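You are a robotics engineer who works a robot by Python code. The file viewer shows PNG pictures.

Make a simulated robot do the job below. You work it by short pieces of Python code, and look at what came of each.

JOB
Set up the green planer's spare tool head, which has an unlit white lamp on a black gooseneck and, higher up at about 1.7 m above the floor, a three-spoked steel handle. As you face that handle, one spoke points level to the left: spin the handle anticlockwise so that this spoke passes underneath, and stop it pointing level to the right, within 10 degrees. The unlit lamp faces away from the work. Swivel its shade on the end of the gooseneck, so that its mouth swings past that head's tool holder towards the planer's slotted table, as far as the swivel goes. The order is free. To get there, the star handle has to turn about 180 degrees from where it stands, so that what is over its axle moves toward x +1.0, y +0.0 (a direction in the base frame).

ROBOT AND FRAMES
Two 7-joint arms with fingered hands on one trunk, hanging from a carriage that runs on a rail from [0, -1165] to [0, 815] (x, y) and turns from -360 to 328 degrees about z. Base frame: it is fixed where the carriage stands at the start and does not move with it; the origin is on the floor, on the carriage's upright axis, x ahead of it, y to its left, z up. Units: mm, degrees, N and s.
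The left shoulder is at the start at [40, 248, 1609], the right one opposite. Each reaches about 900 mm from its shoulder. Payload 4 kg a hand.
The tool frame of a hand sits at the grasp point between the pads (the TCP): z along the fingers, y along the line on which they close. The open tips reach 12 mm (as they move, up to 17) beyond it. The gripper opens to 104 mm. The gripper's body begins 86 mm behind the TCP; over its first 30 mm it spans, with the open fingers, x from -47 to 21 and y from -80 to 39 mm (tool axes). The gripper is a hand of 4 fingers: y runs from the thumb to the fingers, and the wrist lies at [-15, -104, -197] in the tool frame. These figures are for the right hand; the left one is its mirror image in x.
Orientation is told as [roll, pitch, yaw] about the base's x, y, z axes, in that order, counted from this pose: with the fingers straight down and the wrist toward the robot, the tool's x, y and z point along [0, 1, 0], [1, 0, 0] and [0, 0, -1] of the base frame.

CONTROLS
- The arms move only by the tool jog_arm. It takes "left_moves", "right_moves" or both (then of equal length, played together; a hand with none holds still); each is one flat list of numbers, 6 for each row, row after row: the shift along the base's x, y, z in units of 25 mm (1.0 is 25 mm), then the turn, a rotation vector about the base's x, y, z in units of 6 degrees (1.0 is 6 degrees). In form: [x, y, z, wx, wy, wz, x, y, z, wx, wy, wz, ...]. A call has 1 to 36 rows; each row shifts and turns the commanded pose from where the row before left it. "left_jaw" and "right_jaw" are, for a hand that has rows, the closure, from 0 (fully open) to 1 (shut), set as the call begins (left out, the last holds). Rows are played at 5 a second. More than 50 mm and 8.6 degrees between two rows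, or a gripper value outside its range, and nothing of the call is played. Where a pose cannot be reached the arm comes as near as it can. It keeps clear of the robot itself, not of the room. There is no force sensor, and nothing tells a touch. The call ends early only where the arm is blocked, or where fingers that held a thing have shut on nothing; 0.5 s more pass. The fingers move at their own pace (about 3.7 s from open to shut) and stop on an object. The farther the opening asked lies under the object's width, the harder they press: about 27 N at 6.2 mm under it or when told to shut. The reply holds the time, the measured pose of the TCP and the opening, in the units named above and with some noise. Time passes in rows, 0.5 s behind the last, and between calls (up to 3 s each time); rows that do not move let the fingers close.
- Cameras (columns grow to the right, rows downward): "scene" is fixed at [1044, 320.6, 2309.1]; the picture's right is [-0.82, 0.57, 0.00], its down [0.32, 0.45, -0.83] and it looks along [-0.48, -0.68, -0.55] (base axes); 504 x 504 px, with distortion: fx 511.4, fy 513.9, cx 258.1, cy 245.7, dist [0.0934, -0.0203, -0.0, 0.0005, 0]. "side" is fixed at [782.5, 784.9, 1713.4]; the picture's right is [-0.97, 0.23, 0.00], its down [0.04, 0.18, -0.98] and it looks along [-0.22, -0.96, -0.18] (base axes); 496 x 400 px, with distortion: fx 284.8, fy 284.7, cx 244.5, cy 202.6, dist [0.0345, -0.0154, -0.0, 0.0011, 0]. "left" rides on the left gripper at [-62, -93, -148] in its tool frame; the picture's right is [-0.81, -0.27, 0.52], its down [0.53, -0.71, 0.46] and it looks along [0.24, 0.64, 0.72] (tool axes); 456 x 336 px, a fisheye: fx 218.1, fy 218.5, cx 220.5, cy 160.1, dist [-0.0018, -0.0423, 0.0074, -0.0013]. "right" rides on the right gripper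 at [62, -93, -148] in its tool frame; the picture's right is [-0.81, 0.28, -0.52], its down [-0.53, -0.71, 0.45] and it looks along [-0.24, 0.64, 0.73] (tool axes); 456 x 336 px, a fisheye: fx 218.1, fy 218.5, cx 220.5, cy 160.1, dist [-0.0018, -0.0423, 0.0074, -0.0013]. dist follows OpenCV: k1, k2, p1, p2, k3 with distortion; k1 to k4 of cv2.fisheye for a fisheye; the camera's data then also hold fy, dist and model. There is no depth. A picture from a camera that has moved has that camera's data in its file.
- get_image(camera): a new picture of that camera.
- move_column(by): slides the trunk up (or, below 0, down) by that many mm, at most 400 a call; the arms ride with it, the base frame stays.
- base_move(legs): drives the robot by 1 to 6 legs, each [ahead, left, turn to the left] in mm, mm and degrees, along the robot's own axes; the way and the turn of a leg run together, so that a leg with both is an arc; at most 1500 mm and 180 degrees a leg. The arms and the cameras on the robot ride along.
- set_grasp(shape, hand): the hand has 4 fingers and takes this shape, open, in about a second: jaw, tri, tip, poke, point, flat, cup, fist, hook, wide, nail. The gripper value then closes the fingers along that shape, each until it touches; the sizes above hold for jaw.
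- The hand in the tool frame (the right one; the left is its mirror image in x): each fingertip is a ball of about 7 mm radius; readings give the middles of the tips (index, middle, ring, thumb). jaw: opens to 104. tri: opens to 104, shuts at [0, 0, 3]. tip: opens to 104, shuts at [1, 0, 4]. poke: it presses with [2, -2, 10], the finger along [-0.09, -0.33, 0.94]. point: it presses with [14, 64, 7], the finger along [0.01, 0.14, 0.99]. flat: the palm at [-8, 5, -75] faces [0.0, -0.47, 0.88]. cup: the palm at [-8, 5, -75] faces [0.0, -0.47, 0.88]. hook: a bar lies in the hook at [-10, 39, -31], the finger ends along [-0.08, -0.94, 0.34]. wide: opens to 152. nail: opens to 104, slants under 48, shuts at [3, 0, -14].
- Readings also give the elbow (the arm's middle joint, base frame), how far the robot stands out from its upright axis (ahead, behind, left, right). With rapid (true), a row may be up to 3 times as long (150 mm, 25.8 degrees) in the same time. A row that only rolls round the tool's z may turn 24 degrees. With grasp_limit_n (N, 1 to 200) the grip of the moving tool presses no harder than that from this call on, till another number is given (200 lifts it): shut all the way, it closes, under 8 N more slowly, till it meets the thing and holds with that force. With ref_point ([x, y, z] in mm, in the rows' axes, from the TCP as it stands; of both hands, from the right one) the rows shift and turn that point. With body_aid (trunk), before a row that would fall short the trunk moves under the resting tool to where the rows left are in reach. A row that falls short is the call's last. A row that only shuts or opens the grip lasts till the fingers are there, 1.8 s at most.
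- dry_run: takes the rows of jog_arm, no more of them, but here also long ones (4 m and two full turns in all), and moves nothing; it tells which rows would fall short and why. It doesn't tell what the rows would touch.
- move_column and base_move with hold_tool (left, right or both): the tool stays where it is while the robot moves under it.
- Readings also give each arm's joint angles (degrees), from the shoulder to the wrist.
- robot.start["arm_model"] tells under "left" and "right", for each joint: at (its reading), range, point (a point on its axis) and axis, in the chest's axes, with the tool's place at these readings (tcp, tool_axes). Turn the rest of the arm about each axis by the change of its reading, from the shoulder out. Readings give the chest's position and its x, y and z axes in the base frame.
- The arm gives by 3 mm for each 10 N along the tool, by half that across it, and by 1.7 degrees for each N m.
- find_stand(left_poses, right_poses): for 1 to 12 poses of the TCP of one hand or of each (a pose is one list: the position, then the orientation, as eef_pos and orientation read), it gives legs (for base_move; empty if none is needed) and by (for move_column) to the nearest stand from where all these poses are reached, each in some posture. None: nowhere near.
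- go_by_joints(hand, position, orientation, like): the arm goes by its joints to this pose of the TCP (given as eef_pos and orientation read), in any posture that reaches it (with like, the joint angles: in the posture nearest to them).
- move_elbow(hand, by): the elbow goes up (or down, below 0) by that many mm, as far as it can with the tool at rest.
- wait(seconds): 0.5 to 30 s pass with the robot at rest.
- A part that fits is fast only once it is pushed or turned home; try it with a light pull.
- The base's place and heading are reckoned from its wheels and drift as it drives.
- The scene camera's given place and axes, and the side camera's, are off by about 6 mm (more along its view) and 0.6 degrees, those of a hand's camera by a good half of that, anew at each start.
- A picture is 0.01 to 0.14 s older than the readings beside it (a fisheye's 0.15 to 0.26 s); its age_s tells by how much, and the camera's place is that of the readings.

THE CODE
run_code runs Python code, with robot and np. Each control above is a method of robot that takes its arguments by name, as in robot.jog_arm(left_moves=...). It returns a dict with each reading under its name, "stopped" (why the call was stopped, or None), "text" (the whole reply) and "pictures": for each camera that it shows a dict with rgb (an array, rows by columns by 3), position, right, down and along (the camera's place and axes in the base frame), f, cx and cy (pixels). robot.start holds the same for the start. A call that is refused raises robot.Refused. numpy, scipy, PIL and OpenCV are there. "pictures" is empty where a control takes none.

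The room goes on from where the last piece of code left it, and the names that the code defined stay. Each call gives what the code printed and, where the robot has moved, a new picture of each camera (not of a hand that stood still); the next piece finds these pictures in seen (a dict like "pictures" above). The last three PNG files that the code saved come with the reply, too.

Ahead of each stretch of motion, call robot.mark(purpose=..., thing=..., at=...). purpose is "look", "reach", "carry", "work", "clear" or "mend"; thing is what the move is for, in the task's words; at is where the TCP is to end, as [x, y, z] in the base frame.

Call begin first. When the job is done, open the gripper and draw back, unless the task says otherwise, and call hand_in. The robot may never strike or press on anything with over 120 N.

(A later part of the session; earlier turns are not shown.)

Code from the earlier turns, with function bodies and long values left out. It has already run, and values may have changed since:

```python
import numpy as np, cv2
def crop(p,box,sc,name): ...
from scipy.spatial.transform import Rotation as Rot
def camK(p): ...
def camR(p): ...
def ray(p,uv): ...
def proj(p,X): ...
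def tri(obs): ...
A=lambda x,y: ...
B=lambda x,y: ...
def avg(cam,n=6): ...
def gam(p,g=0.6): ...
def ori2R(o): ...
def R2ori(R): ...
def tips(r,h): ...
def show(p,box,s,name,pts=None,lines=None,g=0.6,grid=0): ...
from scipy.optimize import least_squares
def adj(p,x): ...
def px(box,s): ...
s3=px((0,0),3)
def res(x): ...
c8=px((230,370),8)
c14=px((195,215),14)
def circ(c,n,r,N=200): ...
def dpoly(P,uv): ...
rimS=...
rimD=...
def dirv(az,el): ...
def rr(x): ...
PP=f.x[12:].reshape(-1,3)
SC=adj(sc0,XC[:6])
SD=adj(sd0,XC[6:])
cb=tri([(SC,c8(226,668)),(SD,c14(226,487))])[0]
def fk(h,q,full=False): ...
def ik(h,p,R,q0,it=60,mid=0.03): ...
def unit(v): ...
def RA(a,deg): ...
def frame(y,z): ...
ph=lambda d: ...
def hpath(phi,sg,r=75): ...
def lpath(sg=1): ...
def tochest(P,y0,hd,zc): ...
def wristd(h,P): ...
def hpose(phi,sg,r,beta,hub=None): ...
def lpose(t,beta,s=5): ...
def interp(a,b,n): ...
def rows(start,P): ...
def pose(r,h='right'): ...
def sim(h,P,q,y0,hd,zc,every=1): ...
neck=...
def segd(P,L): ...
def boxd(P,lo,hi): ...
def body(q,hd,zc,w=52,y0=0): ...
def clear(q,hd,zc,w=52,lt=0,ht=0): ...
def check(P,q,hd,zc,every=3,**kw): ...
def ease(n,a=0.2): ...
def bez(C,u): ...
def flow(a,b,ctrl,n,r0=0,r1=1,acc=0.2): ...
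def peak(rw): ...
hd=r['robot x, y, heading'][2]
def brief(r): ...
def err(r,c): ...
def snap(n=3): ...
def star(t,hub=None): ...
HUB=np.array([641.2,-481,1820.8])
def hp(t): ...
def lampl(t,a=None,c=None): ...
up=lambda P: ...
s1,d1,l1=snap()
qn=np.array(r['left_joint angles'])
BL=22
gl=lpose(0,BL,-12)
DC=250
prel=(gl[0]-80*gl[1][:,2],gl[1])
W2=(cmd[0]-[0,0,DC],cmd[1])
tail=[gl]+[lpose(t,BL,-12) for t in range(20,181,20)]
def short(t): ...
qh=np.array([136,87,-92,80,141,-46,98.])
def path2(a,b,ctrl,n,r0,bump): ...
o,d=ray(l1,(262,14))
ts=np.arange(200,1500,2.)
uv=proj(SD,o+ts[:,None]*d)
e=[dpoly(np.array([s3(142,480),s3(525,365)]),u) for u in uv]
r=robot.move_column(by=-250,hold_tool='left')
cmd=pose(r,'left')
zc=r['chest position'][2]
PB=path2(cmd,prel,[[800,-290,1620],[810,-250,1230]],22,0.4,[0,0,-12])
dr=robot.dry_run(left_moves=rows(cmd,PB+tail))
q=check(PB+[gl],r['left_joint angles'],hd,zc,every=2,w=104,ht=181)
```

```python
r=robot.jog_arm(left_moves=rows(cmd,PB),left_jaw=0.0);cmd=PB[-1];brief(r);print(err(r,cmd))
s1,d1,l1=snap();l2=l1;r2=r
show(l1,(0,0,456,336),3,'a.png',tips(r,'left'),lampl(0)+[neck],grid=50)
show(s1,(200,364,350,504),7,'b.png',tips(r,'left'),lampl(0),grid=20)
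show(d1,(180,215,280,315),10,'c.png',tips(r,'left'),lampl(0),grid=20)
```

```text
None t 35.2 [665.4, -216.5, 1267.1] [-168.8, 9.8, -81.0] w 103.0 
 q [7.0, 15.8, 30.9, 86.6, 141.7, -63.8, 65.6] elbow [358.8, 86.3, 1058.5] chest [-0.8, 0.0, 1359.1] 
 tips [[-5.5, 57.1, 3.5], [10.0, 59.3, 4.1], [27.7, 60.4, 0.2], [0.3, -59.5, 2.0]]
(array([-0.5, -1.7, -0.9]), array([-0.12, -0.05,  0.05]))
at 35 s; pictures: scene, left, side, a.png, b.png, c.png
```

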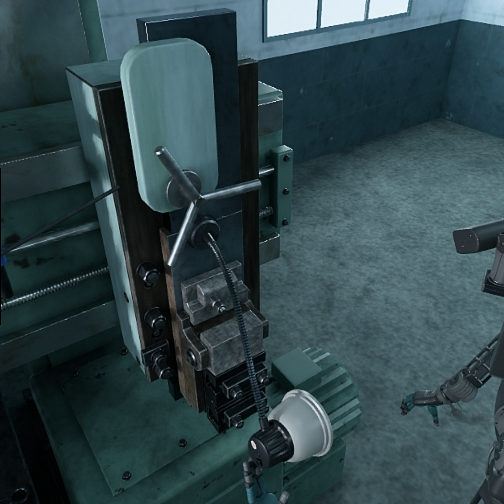

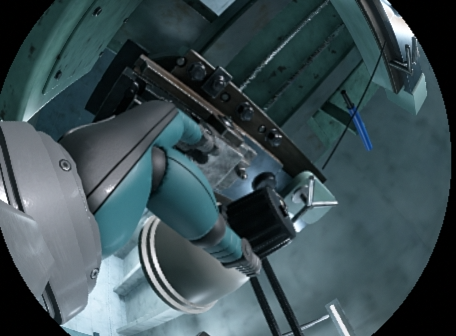

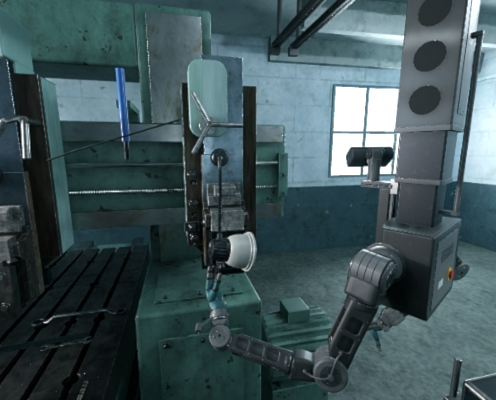

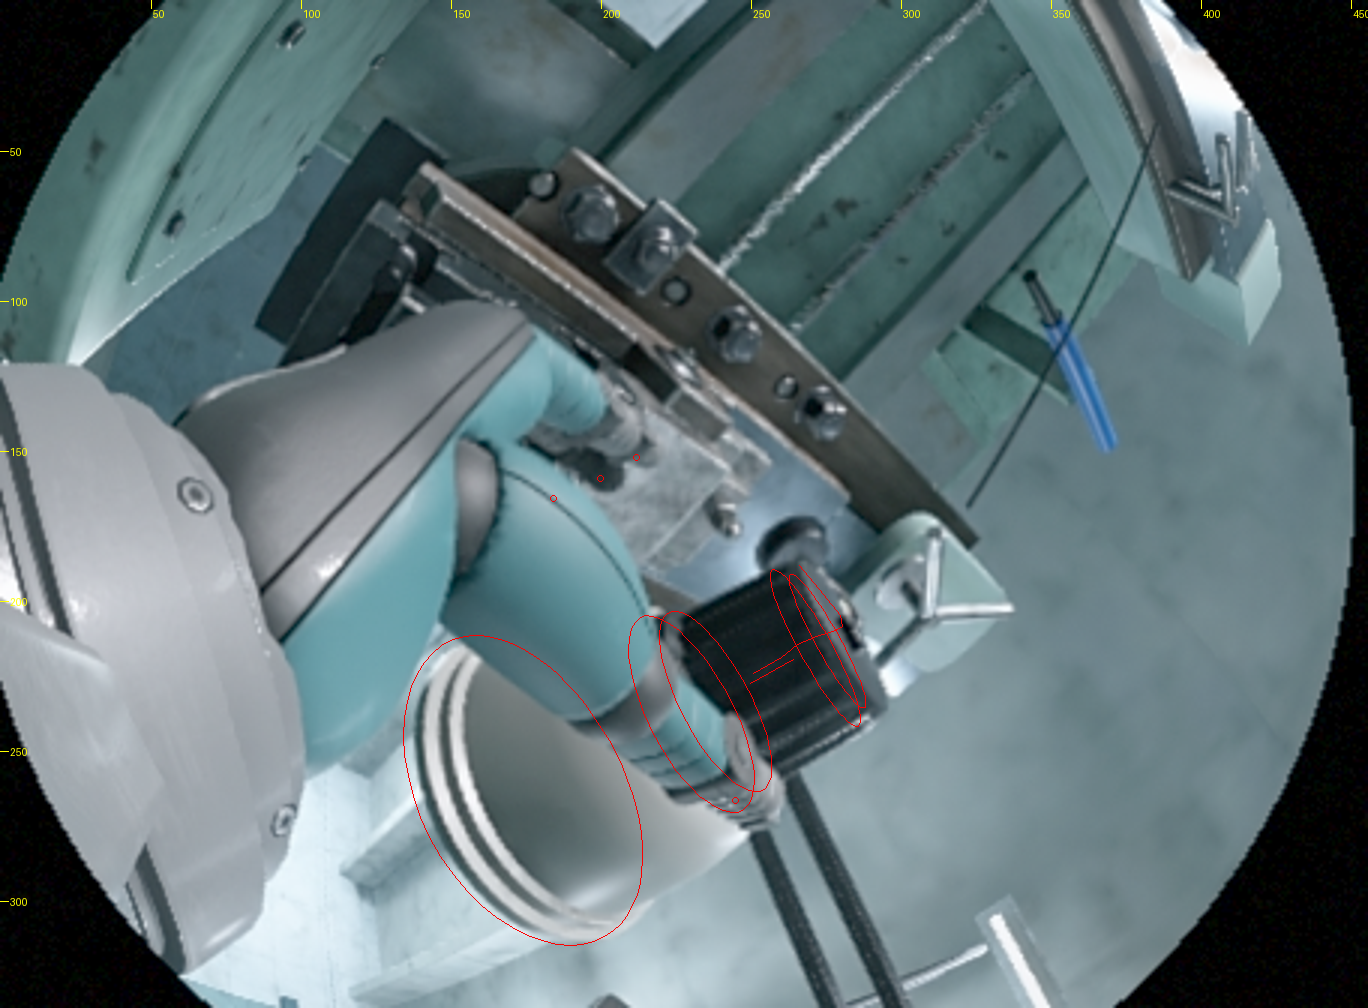

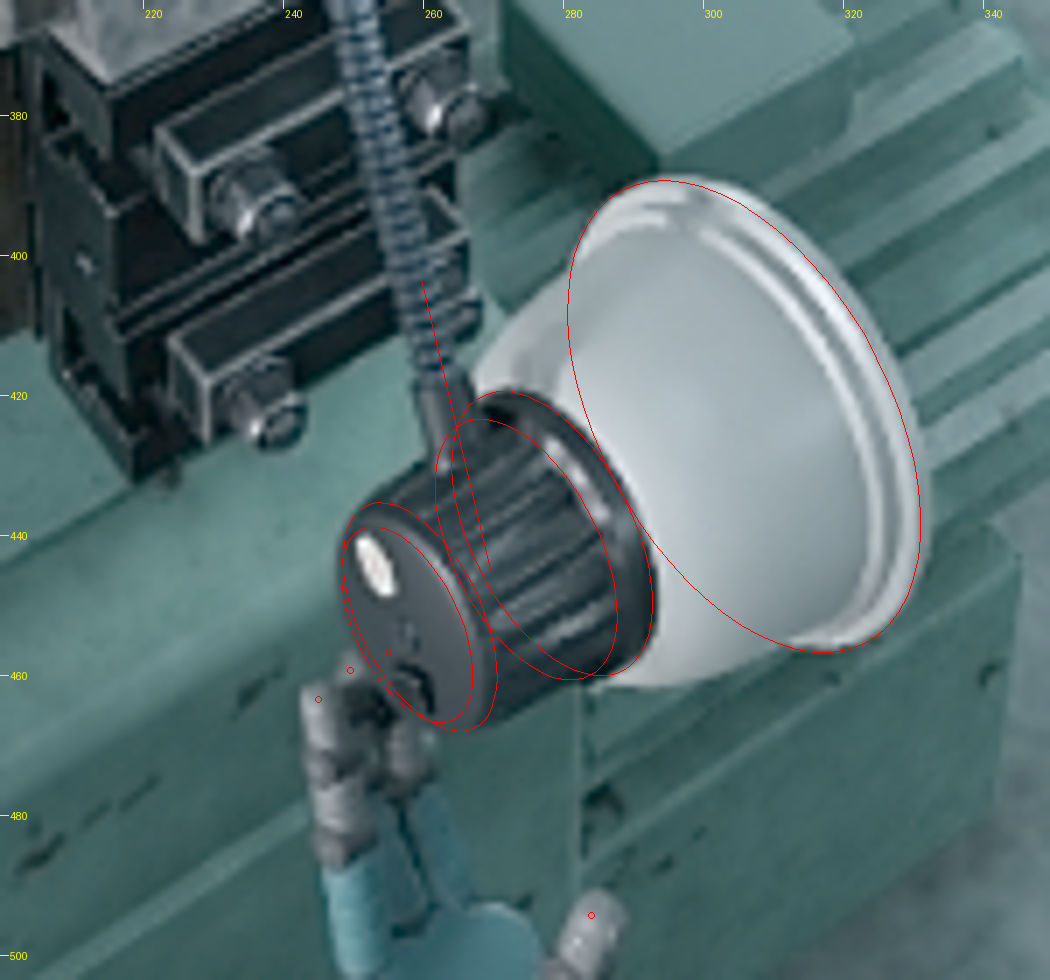

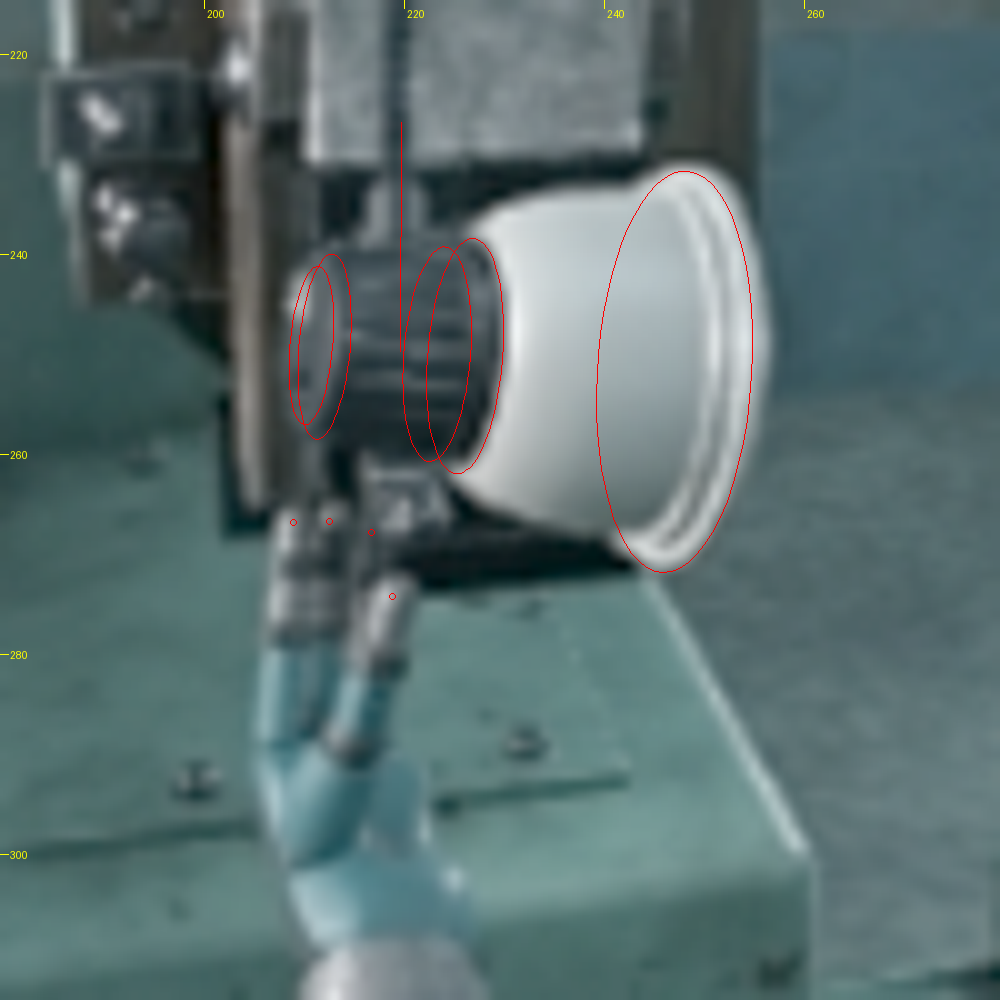

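```python
# hand camera offset from known far points
kn=[(np.array([641.4,-477.3,1821.3]),s3(933,608)),(HUB+[0,5,0]+142*ph(28.5),s3(1012,608)),(PP[14],s3(291,36)),(PP[15],s3(175,225)),(np.array([764.9,-573.6,1844.5]),s3(969,505))]
print([(proj(l2,X)[0]-u).round(1) for X,u in kn])
fh=least_squares(lambda x:np.concatenate([proj(adj(l2,x),X)[0]-u for X,u in kn]+[x[:3]/3,x[3:]/.5]),np.zeros(6),loss='soft_l1');print(fh.x.round(2),fh.fun.round(1));L2=adj(l2,fh.x)
rimL=[s3(*p) for p in [(452,650),(425,690),(413,740),(420,800),(450,865),(500,918),(560,942),(610,938)]]
capL=[s3(*p) for p in [(800,562),(888,712)]]
flS=[c8(*p) for p in [(340,395),(400,418),(460,480),(500,560),(512,630),(495,700)]]
flD=[c14(*p) for p in [(462,335),(490,390),(499,480),(485,580),(445,648)]]
bkS=[c8(*p) for p in [(190,552),(250,580),(300,660),(312,730),(280,784),(210,757),(160,670),(153,600)]]
def rl(x):
    c=x[:3];d=dirv(x[3],x[4]);o=[]
    C=circ(c+x[5]*d,d,x[6])
    for cam,U in((SC,rimS),(SD,rimD),(L2,rimL)): a=proj(cam,C);o+=[dpoly(a,np.array(u))*(.5 if cam is L2 else 1) for u in U]
    C=circ(c+x[7]*d,d,x[8])
    for cam,U in((SC,flS),(SD,flD)): a=proj(cam,C);o+=[dpoly(a,np.array(u)) for u in U]
    C=circ(c,d,x[9]);a=proj(SC,C);o+=[dpoly(a,np.array(u)) for u in bkS]
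    o+=list(proj(SD,c)[0]-c14(226,487))+list(.7*(proj(L2,c+2*d)[0]-np.mean(capL,0)))
    return o
fl=least_squares(rl,[*cb,187,-11,145,77,60,44,30]);print(fl.x.round(1),np.abs(fl.fun).max().round(1))
cbk=fl.x[:3];d0=dirv(*fl.x[3:5])
# gooseneck's straight end, from the two centre lines
def plane(cam,u,v):
    o,a=ray(cam,u);_,b=ray(cam,v);n=unit(np.cross(a,b));return n,n@o
n1,k1=plane(SC,c8(172,0),c8(284,465));n2,k2=plane(SD,c14(347,0),c14(343,335))
a=unit(np.cross(n1,n2));a*=np.sign(a[2]);print('neck dir',a,'dot',a@d0,'s at scene/side planes',(k1-n1@cbk)/(n1@d0),(k2-n2@cbk)/(n2@d0))
```

```text
[array([-1.9,  5.7]), array([-3.1,  3.4]), array([ 52.6, -55.2]), array([ 37.6, -62.4]), array([-1.4,  2. ])]
[ 3.78  2.93  0.19 -0.63 -9.3  14.63] [  2.9   7.6   0.2  -2.5  -0.5  -5.2   0.9  -0.2  -7.9   2.1   1.3   1.
   0.1  -1.3 -18.6  29.3]
[ 678.3 -227.5 1356.9  194.1  -20.8  144.5   84.8   59.8   49.6   28.3] 13.3
neck dir [-0.10880789 -0.57716776  0.80934431] dot -0.05666470808843808 s at scene/side planes 42.62883131258981 38.851344139486756
at 35 s; pictures: none, as the robot has not moved
```

```python
print(proj(l2,PP[14]),s3(175,225))
kn=[kn[0],kn[1],(PP[14],s3(175,225)),kn[4]]
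fh=least_squares(lambda x:np.concatenate([proj(adj(l2,x),X)[0]-u for X,u in kn]+[x[:3]/3,x[3:]/.5]),np.zeros(6),loss='soft_l1');print(fh.x.round(2),fh.fun.round(1));L2=adj(l2,fh.x)
fl=least_squares(rl,[*cb,187,-11,145,77,60,44,30]);print(fl.x.round(1),np.abs(fl.fun).max().round(1))
cbk=fl.x[:3];d0=dirv(*fl.x[3:5])
sS,sD=(k1-n1@cbk)/(n1@d0),(k2-n2@cbk)/(n2@d0);print('dot',a@d0,sS,sD)
s0=(sS+sD)/2;LC=cbk+s0*d0;ax=unit(a+unit([-0.11,-0.55,0.83]));ax=unit(ax-(ax@d0)*d0);print(LC,ax,d0)
prof=[(-s0,fl.x[9]),(fl.x[7]-s0,fl.x[8]),(fl.x[5]-s0,fl.x[6])];print(prof)
show(L2,(110,150,330,336),4,'a.png',tips(r,'left'),lampl(0))
show(s1,(200,364,350,504),7,'b.png',tips(r,'left'),lampl(0),grid=20)
```

```text
[[149.24068485 -43.53377118]] (58.0, 74.66666666666667)
[  3.54   4.41   0.48  -1.96 -18.23  28.26] [  6.7   5.1   0.5 -11.5   0.2 -12.8 -15.    1.2   1.2   1.5   0.2  -3.9
 -36.5  56.5]
[ 677.  -233.2 1353.1  191.1  -35.5  111.7  115.6   53.7   58.6   27.2] 13.7
dot -0.29233397527531524 53.38166520483394 42.639671146181136
[ 638.68940427 -240.7300213  1325.27356912] [-0.36561724 -0.63967955  0.67611693] [-0.7988995  -0.15704943 -0.58059889]
[(np.float64(-48.01066817550754), np.float64(27.211148668290797)), (np.float64(5.643416838725656), np.float64(58.618492075374796)), (np.float64(63.708964877552425), np.float64(115.5799039004451))]
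at 35 s; pictures: a.png, b.png
```

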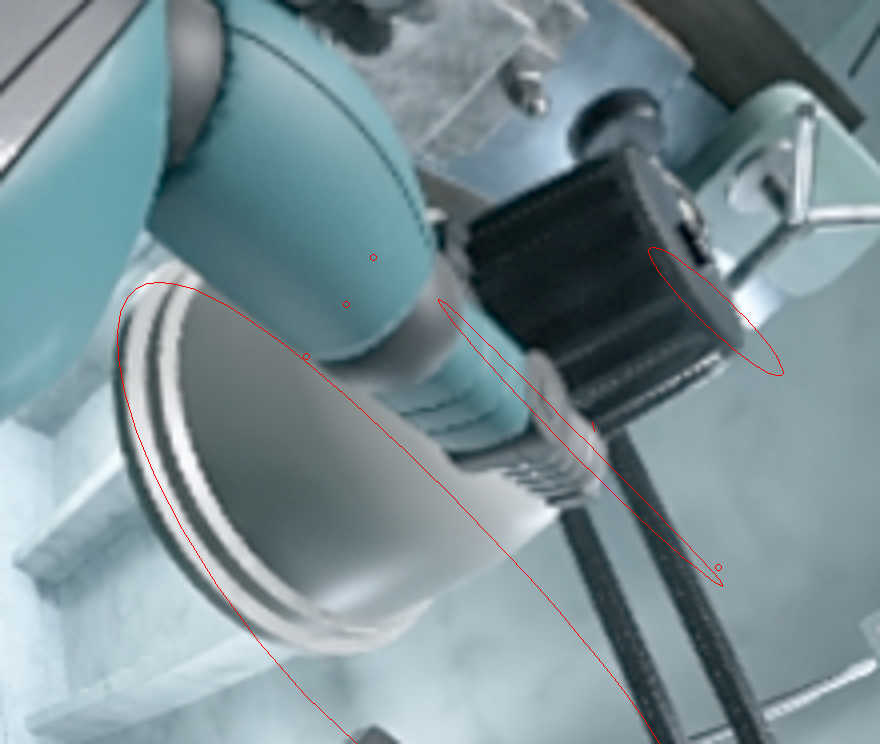

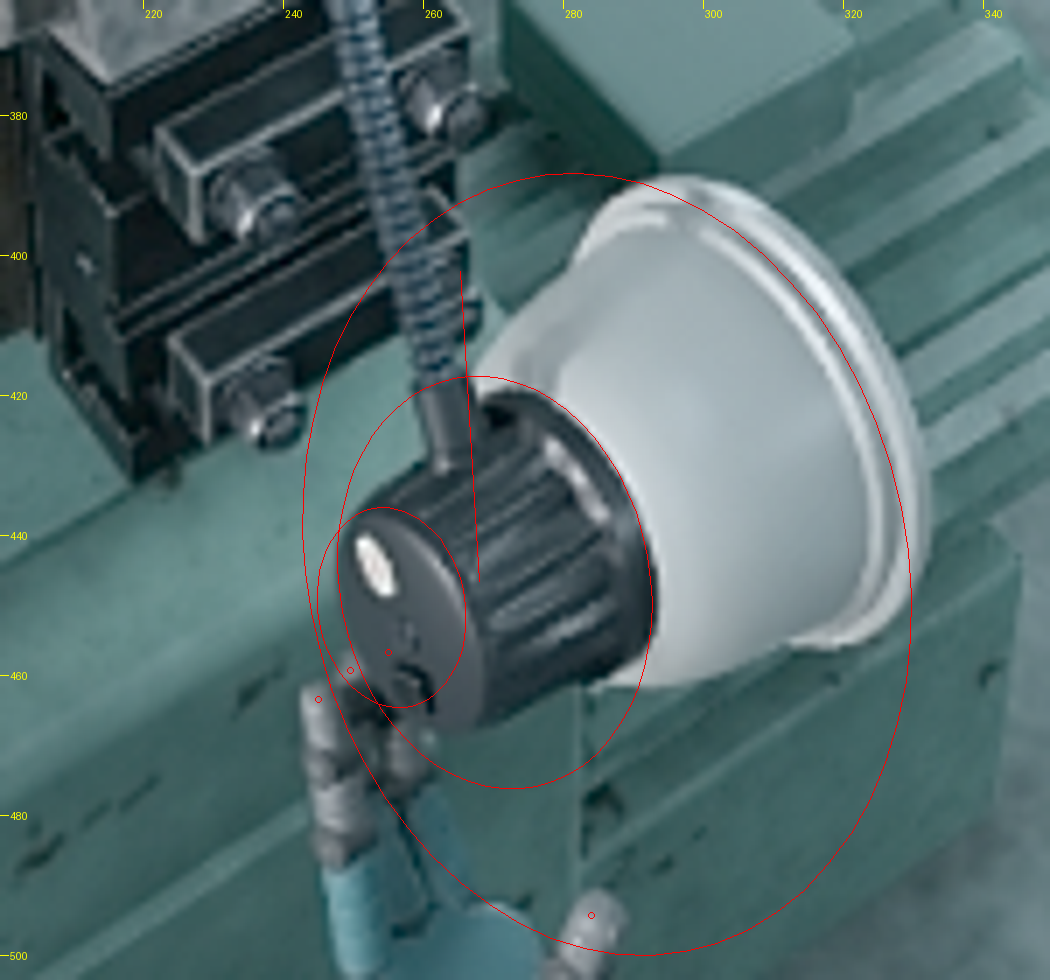

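```python
kn[2]=(PP[15],s3(291,36));print([(proj(l2,X)[0]-u).round(1) for X,u in kn])
fh=least_squares(lambda x:np.concatenate([proj(adj(l2,x),X)[0]-u for X,u in kn]+[x[:3]/3,x[3:]/.5]),np.zeros(6));print(fh.x.round(2),fh.fun.round(1));L2=adj(l2,fh.x)
fl=least_squares(rl,[*cb,187,-11,145,77,60,44,30]);print(fl.x.round(1),np.abs(fl.fun).max().round(1))
cbk=fl.x[:3];d0=dirv(*fl.x[3:5])
sS,sD=(k1-n1@cbk)/(n1@d0),(k2-n2@cbk)/(n2@d0);print('dot',a@d0,sS,sD)
s0=(sS+sD)/2;LC=cbk+s0*d0;ax=unit(a+unit([-0.11,-0.55,0.83]));ax=unit(ax-(ax@d0)*d0);print(LC,ax,d0)
prof=[(-s0,fl.x[9]),(fl.x[7]-s0,fl.x[8]),(fl.x[5]-s0,fl.x[6])];print(prof)
show(L2,(110,150,330,336),4,'a.png',tips(r,'left'),lampl(0))
show(s1,(200,364,350,504),7,'b.png',tips(r,'left'),lampl(0),grid=20)
```

```text
[array([-1.9,  5.7]), array([-3.1,  3.4]), array([-1.1,  0.6]), array([-1.4,  2. ])]
[-1.68  2.   -0.81 -0.17 -0.78 -0.35] [ 0.3  2.3 -1.1 -0.  -0.2 -0.3  0.4 -1.4 -0.6  0.7 -0.3 -0.3 -1.6 -0.7]
[ 675.8 -224.3 1353.1  187.7  -11.4  148.5   77.9   61.4   43.7   30.7] 1.3
dot 0.021315595215749272 32.47541013138455 32.58283690091702
[ 644.15548124 -228.57229872 1346.70716645] [-0.09178346 -0.56091553  0.82276945] [-0.97155384 -0.13070095 -0.19748517]
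[(np.float64(-32.52912351615079), np.float64(30.657631179721843)), (np.float64(28.84610511135338), np.float64(43.65748040703015)), (np.float64(116.00305484196623), np.float64(77.89023287611245))]
at 35 s; pictures: a.png, b.png
```

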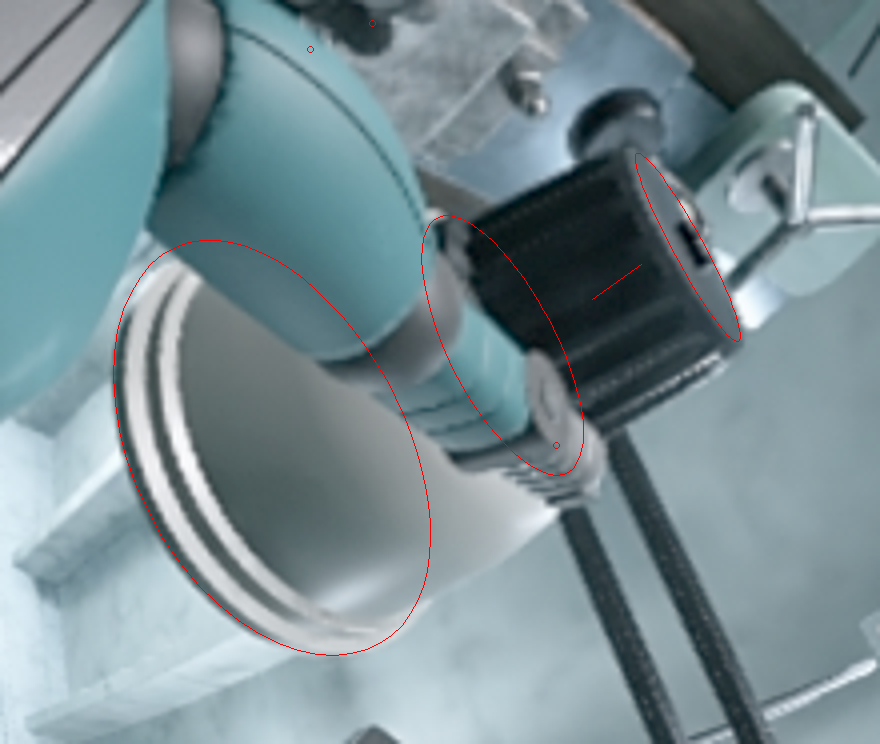

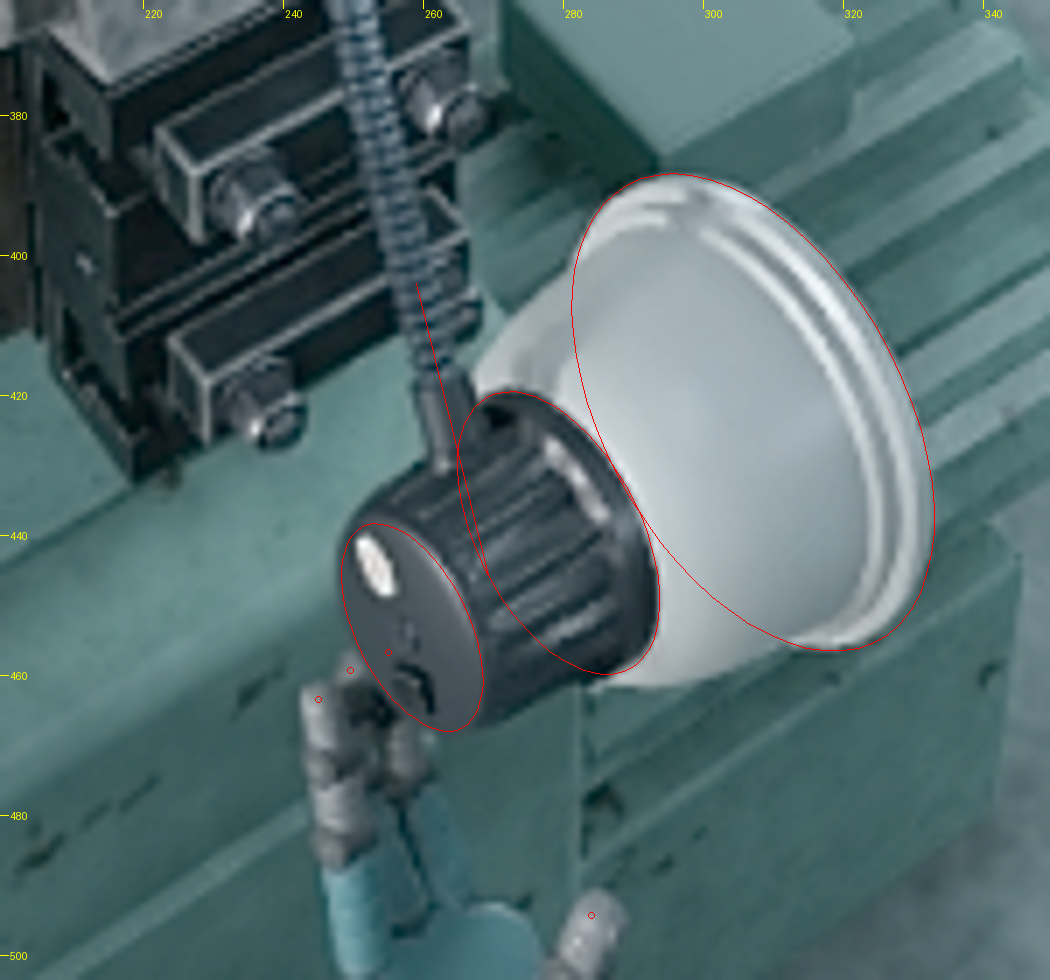

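```python
cmd=(cmd[0]+[-0.5,-1.5,-0.9],cmd[1])
def lp(t):
    p,R=lpose(t,BL,-10);return p+1*R[:,2],R
P=flow(cmd,lp(0),[],7,acc=0.35)
r=robot.jog_arm(left_moves=rows(cmd,P),left_jaw=0.0);cmd=P[-1];brief(r);print(err(r,cmd))
if r['stopped'] is None and np.linalg.norm(err(r,cmd)[0])<4:
    r=robot.jog_arm(left_moves=[0]*6,left_jaw=1.0);brief(r);print(err(r,cmd))
def look(t):
    global s1,d1,l1
    s1,d1,l1=snap()
    show(l1,(90,100,330,336),4,'a.png',tips(r,'left'),lampl(t))
    show(s1,(180,354,350,504),6,'b.png',tips(r,'left'),lampl(t),grid=20)
    show(d1,(170,210,270,300),10,'c.png',tips(r,'left'),lampl(t),grid=20)
look(0);lg=l1;rg_=r
```

```text
None t 37.0 [653.1, -229.1, 1350.7] [-168.6, 10.5, -80.3] w 103.0 
 q [7.8, 18.8, 29.2, 98.1, 138.3, -51.9, 74.6] elbow [372.9, 87.2, 1065.1] chest [-0.8, -0.1, 1359.1] 
 tips [[-5.5, 57.1, 3.5], [10.0, 59.3, 4.1], [27.7, 60.4, 0.2], [0.3, -59.5, 2.0]]
(array([-0.6, -1.6,  1.1]), array([-0.25,  0.15, -0.11]))
None t 39.6 [653.6, -229.5, 1350.2] [-168.6, 10.4, -80.4] w 68.9 
 q [8.0, 18.6, 29.2, 97.9, 138.3, -52.0, 74.3] elbow [370.1, 90.3, 1061.4] chest [-0.7, -0.2, 1359.1] 
 tips [[-6.2, 47.3, 5.9], [10.6, 45.6, 3.4], [28.3, 48.0, 1.6], [-0.8, -38.6, 2.7]]
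(array([-0.1, -2. ,  0.6]), array([-0.34,  0.14, -0.21]))
at 40 s; pictures: scene, left, side, a.png, b.png, c.png
```

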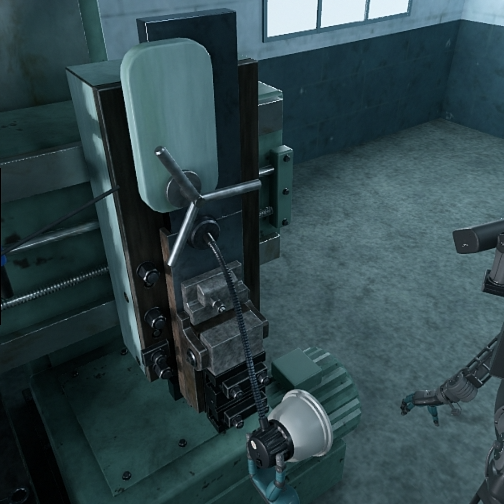

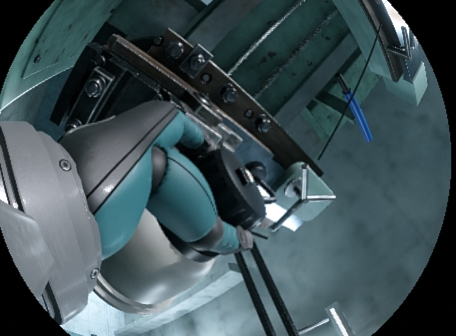

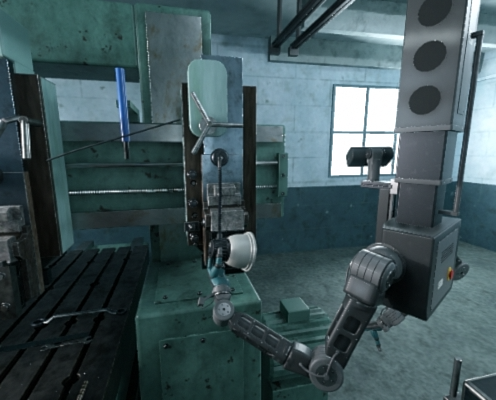

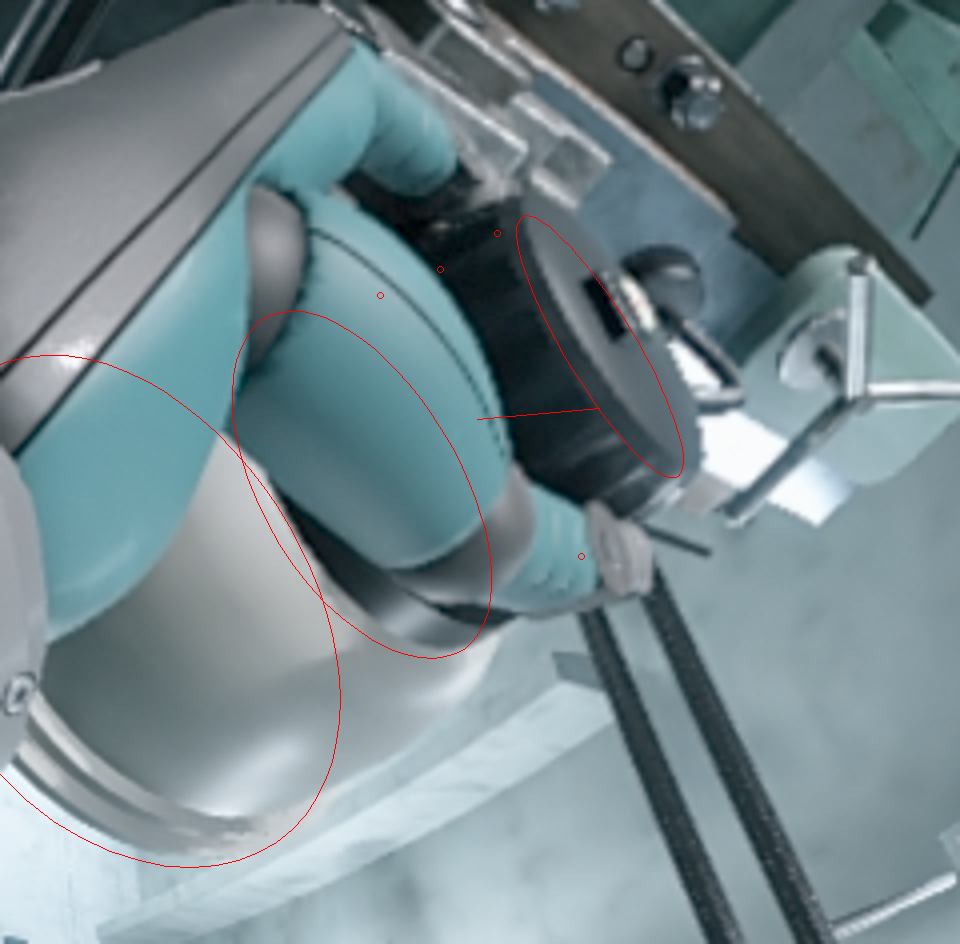

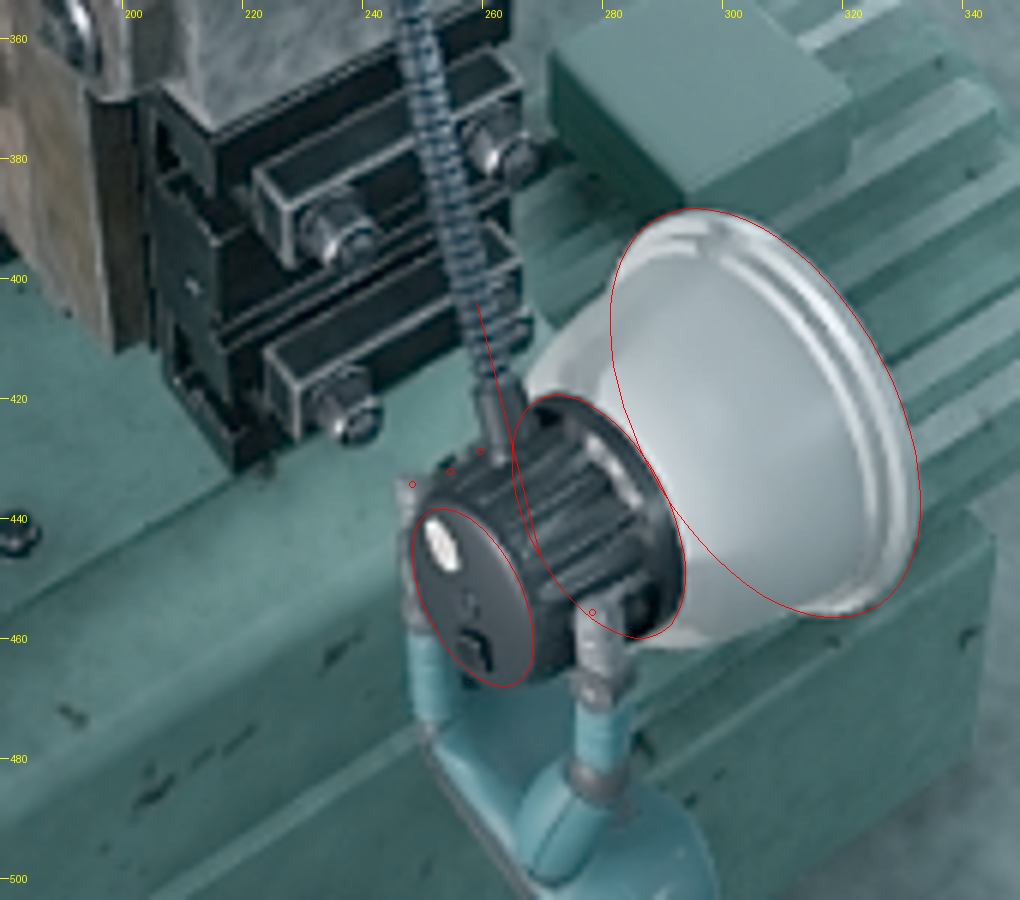

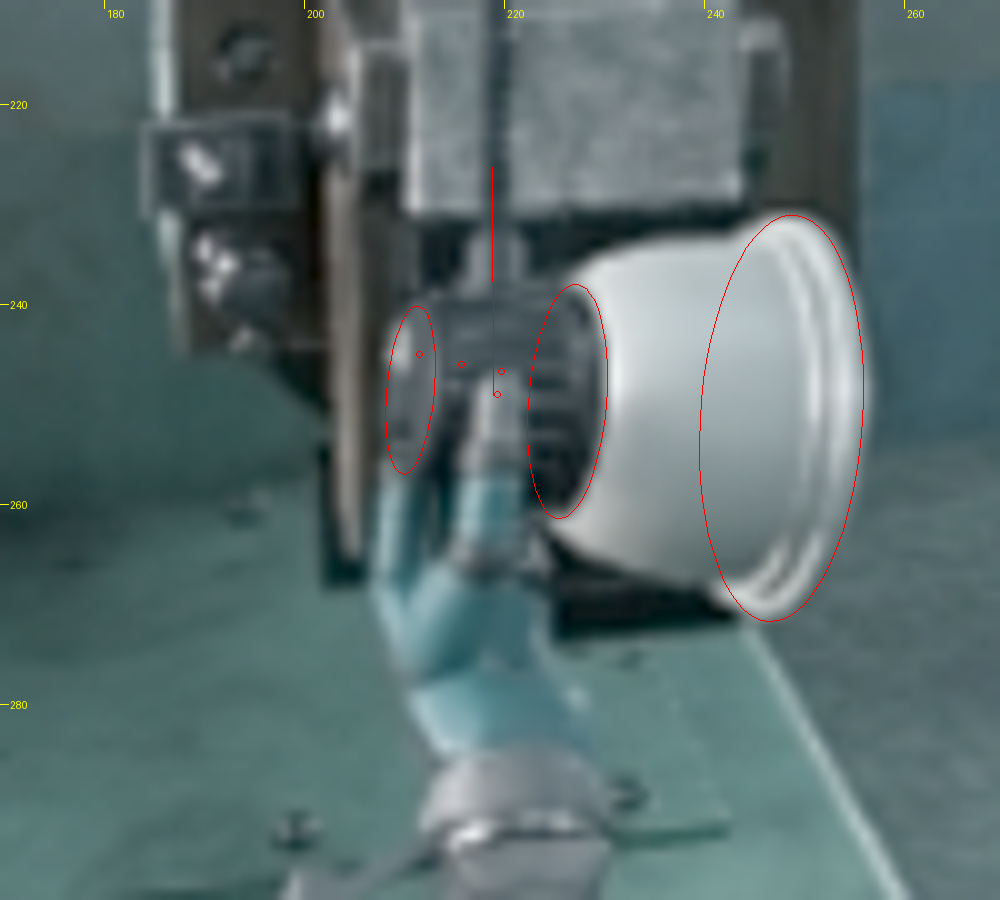

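```python
G0=cmd;CC=LC+2.5*G0[1][:,1]
def lp(t): Q=RA(ax,t);return CC+Q@(G0[0]-CC),Q@G0[1]
TT=0
def turn(to,n):
    global r,cmd,TT
    P=[lp(TT+(to-TT)*t) for t in ease(n,0.3)]
    r=robot.jog_arm(left_moves=rows(cmd,P));cmd=P[-1];TT=to;brief(r);e=err(r,cmd);print(e,'about axis',(e[1]@ax).round(2),'tool frame',(e[0]@cmd[1]).round(1))
robot.mark(purpose='work',thing='shade of the unlit white lamp',at=[float(v) for v in lp(150)[0]])
turn(30,8);look(30)
```

```text
None t 41.6 [651.1, -224.6, 1353.1] [-154.3, 1.2, -54.9] w 67.4 
 q [12.0, 10.4, 34.1, 98.4, 131.0, -51.5, 49.1] elbow [348.2, 49.0, 1057.0] chest [-0.4, -0.5, 1359.1] 
 tips [[-5.4, 47.4, 6.3], [10.6, 45.6, 3.4], [27.4, 47.9, 0.9], [-1.7, -38.3, 2.3]]
(array([ 1. , -0.6,  1.5]), array([-0.49, -0.03, -1.16])) about axis -0.89 tool frame [-1.1  1.   1.2]
at 42 s; pictures: scene, left, side, a.png, b.png, c.png
```

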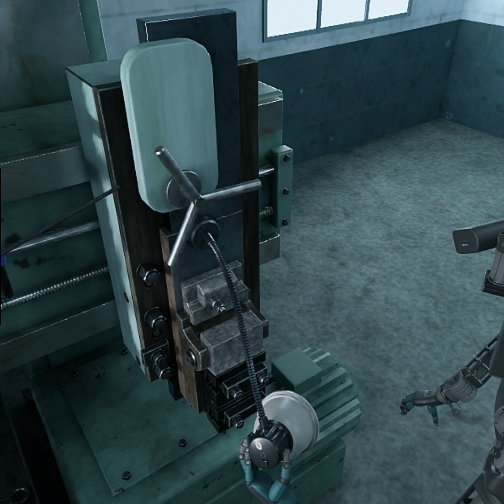

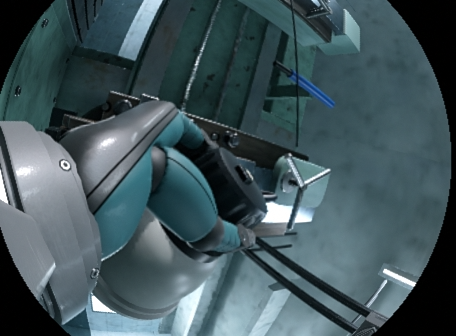

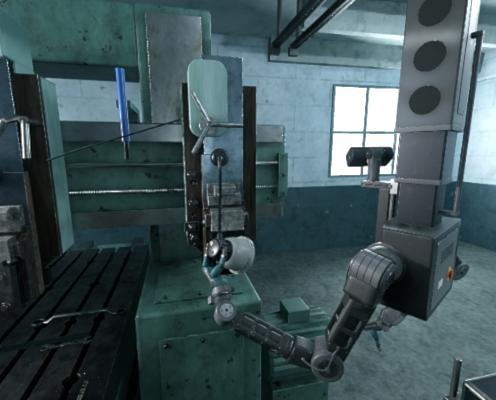

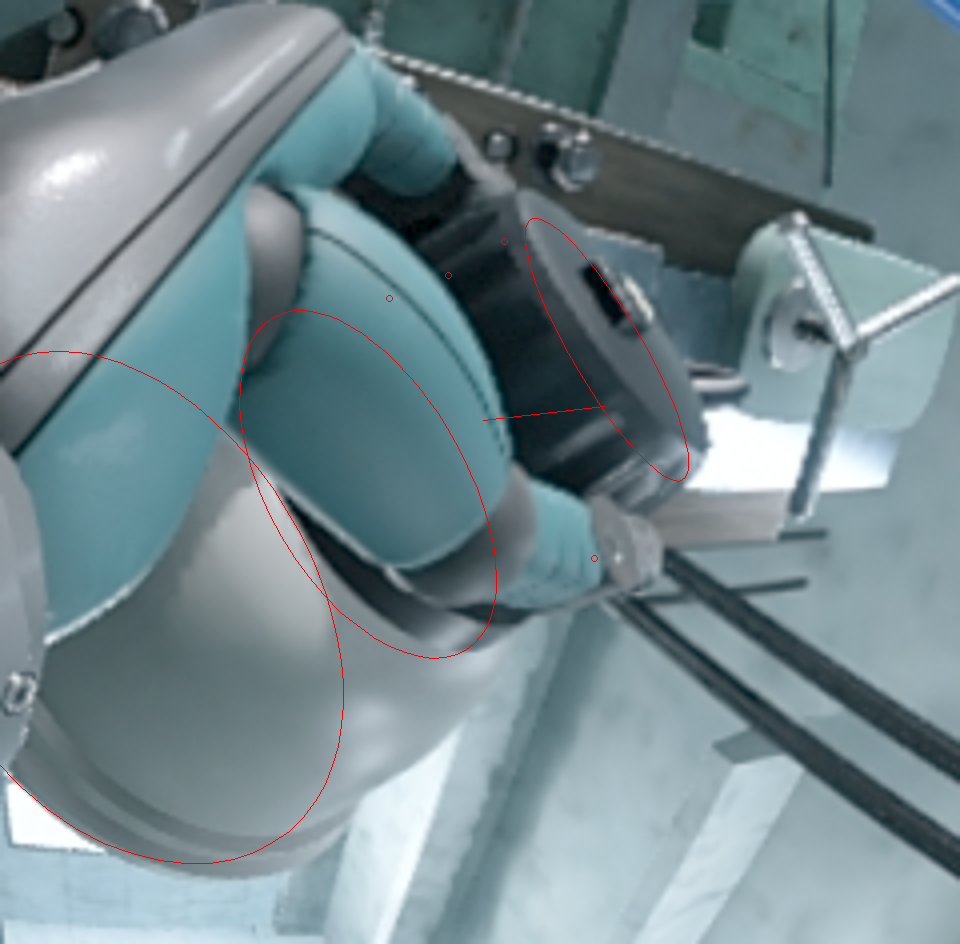

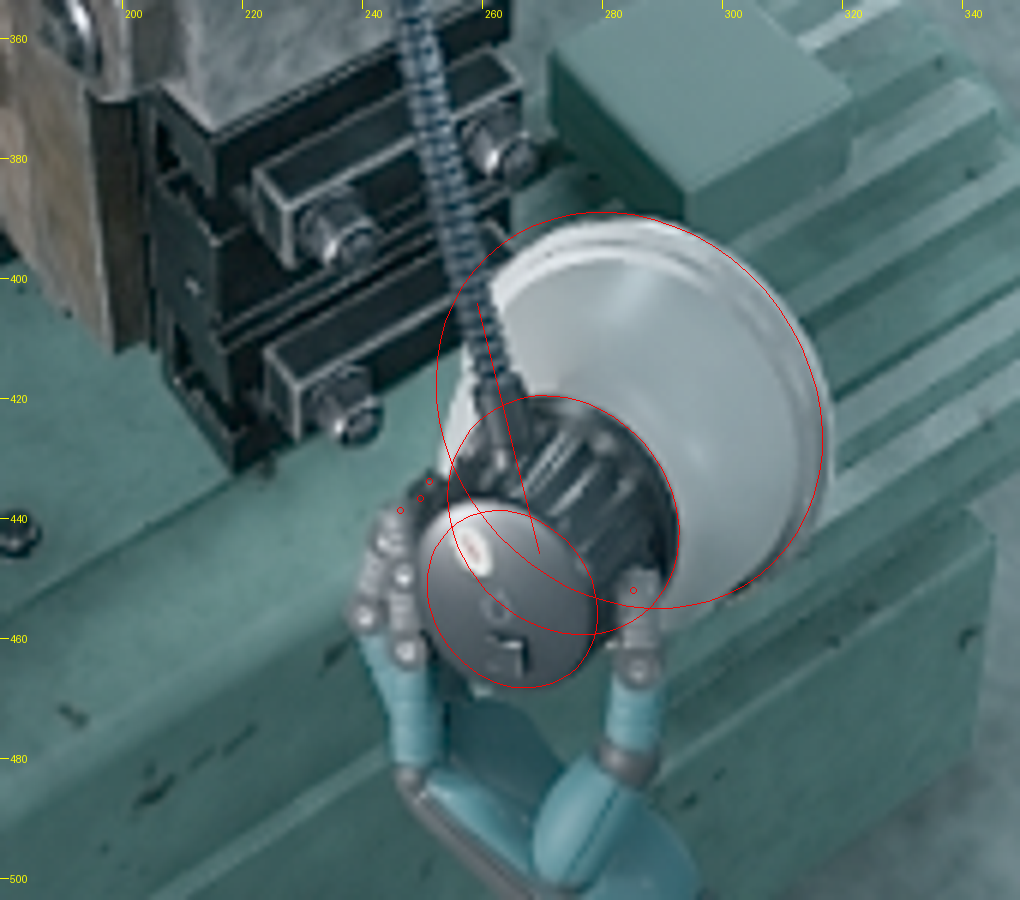

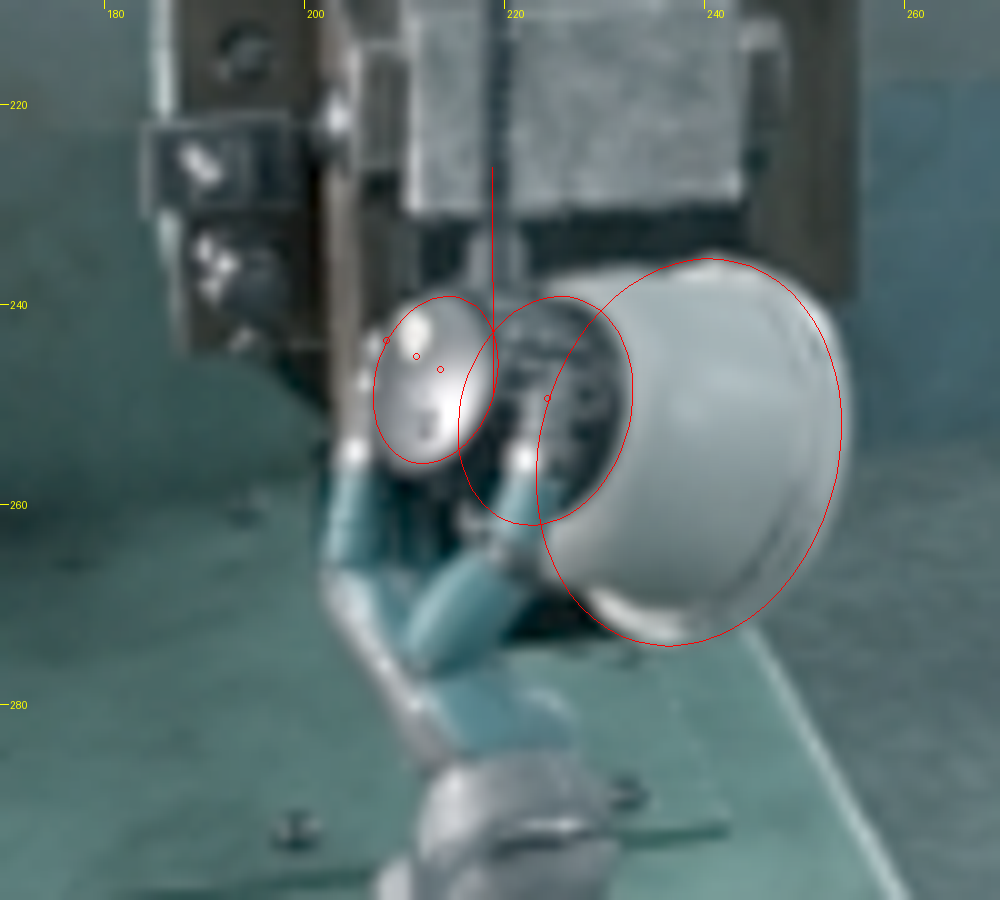

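```python
turn(95,14);look(92)
```

```text
None t 44.7 [640.3, -219.8, 1352.1] [-142.0, -32.5, -3.7] w 67.4 
 q [21.2, -0.8, 42.9, 95.6, 131.7, -57.9, -17.5] elbow [317.8, -22.3, 1063.1] chest [2.1, 0.3, 1358.2] 
 tips [[-7.0, 47.7, 5.5], [10.6, 45.6, 3.4], [27.0, 47.8, 0.8], [0.1, -37.5, 3.2]]
(array([1.3, 3.7, 1.4]), array([ 0.49, -0.27, -1.8 ])) about axis -1.37 tool frame [-3.3  1.8 -1.8]
at 45 s; pictures: scene, left, side, a.png, b.png, c.png
```

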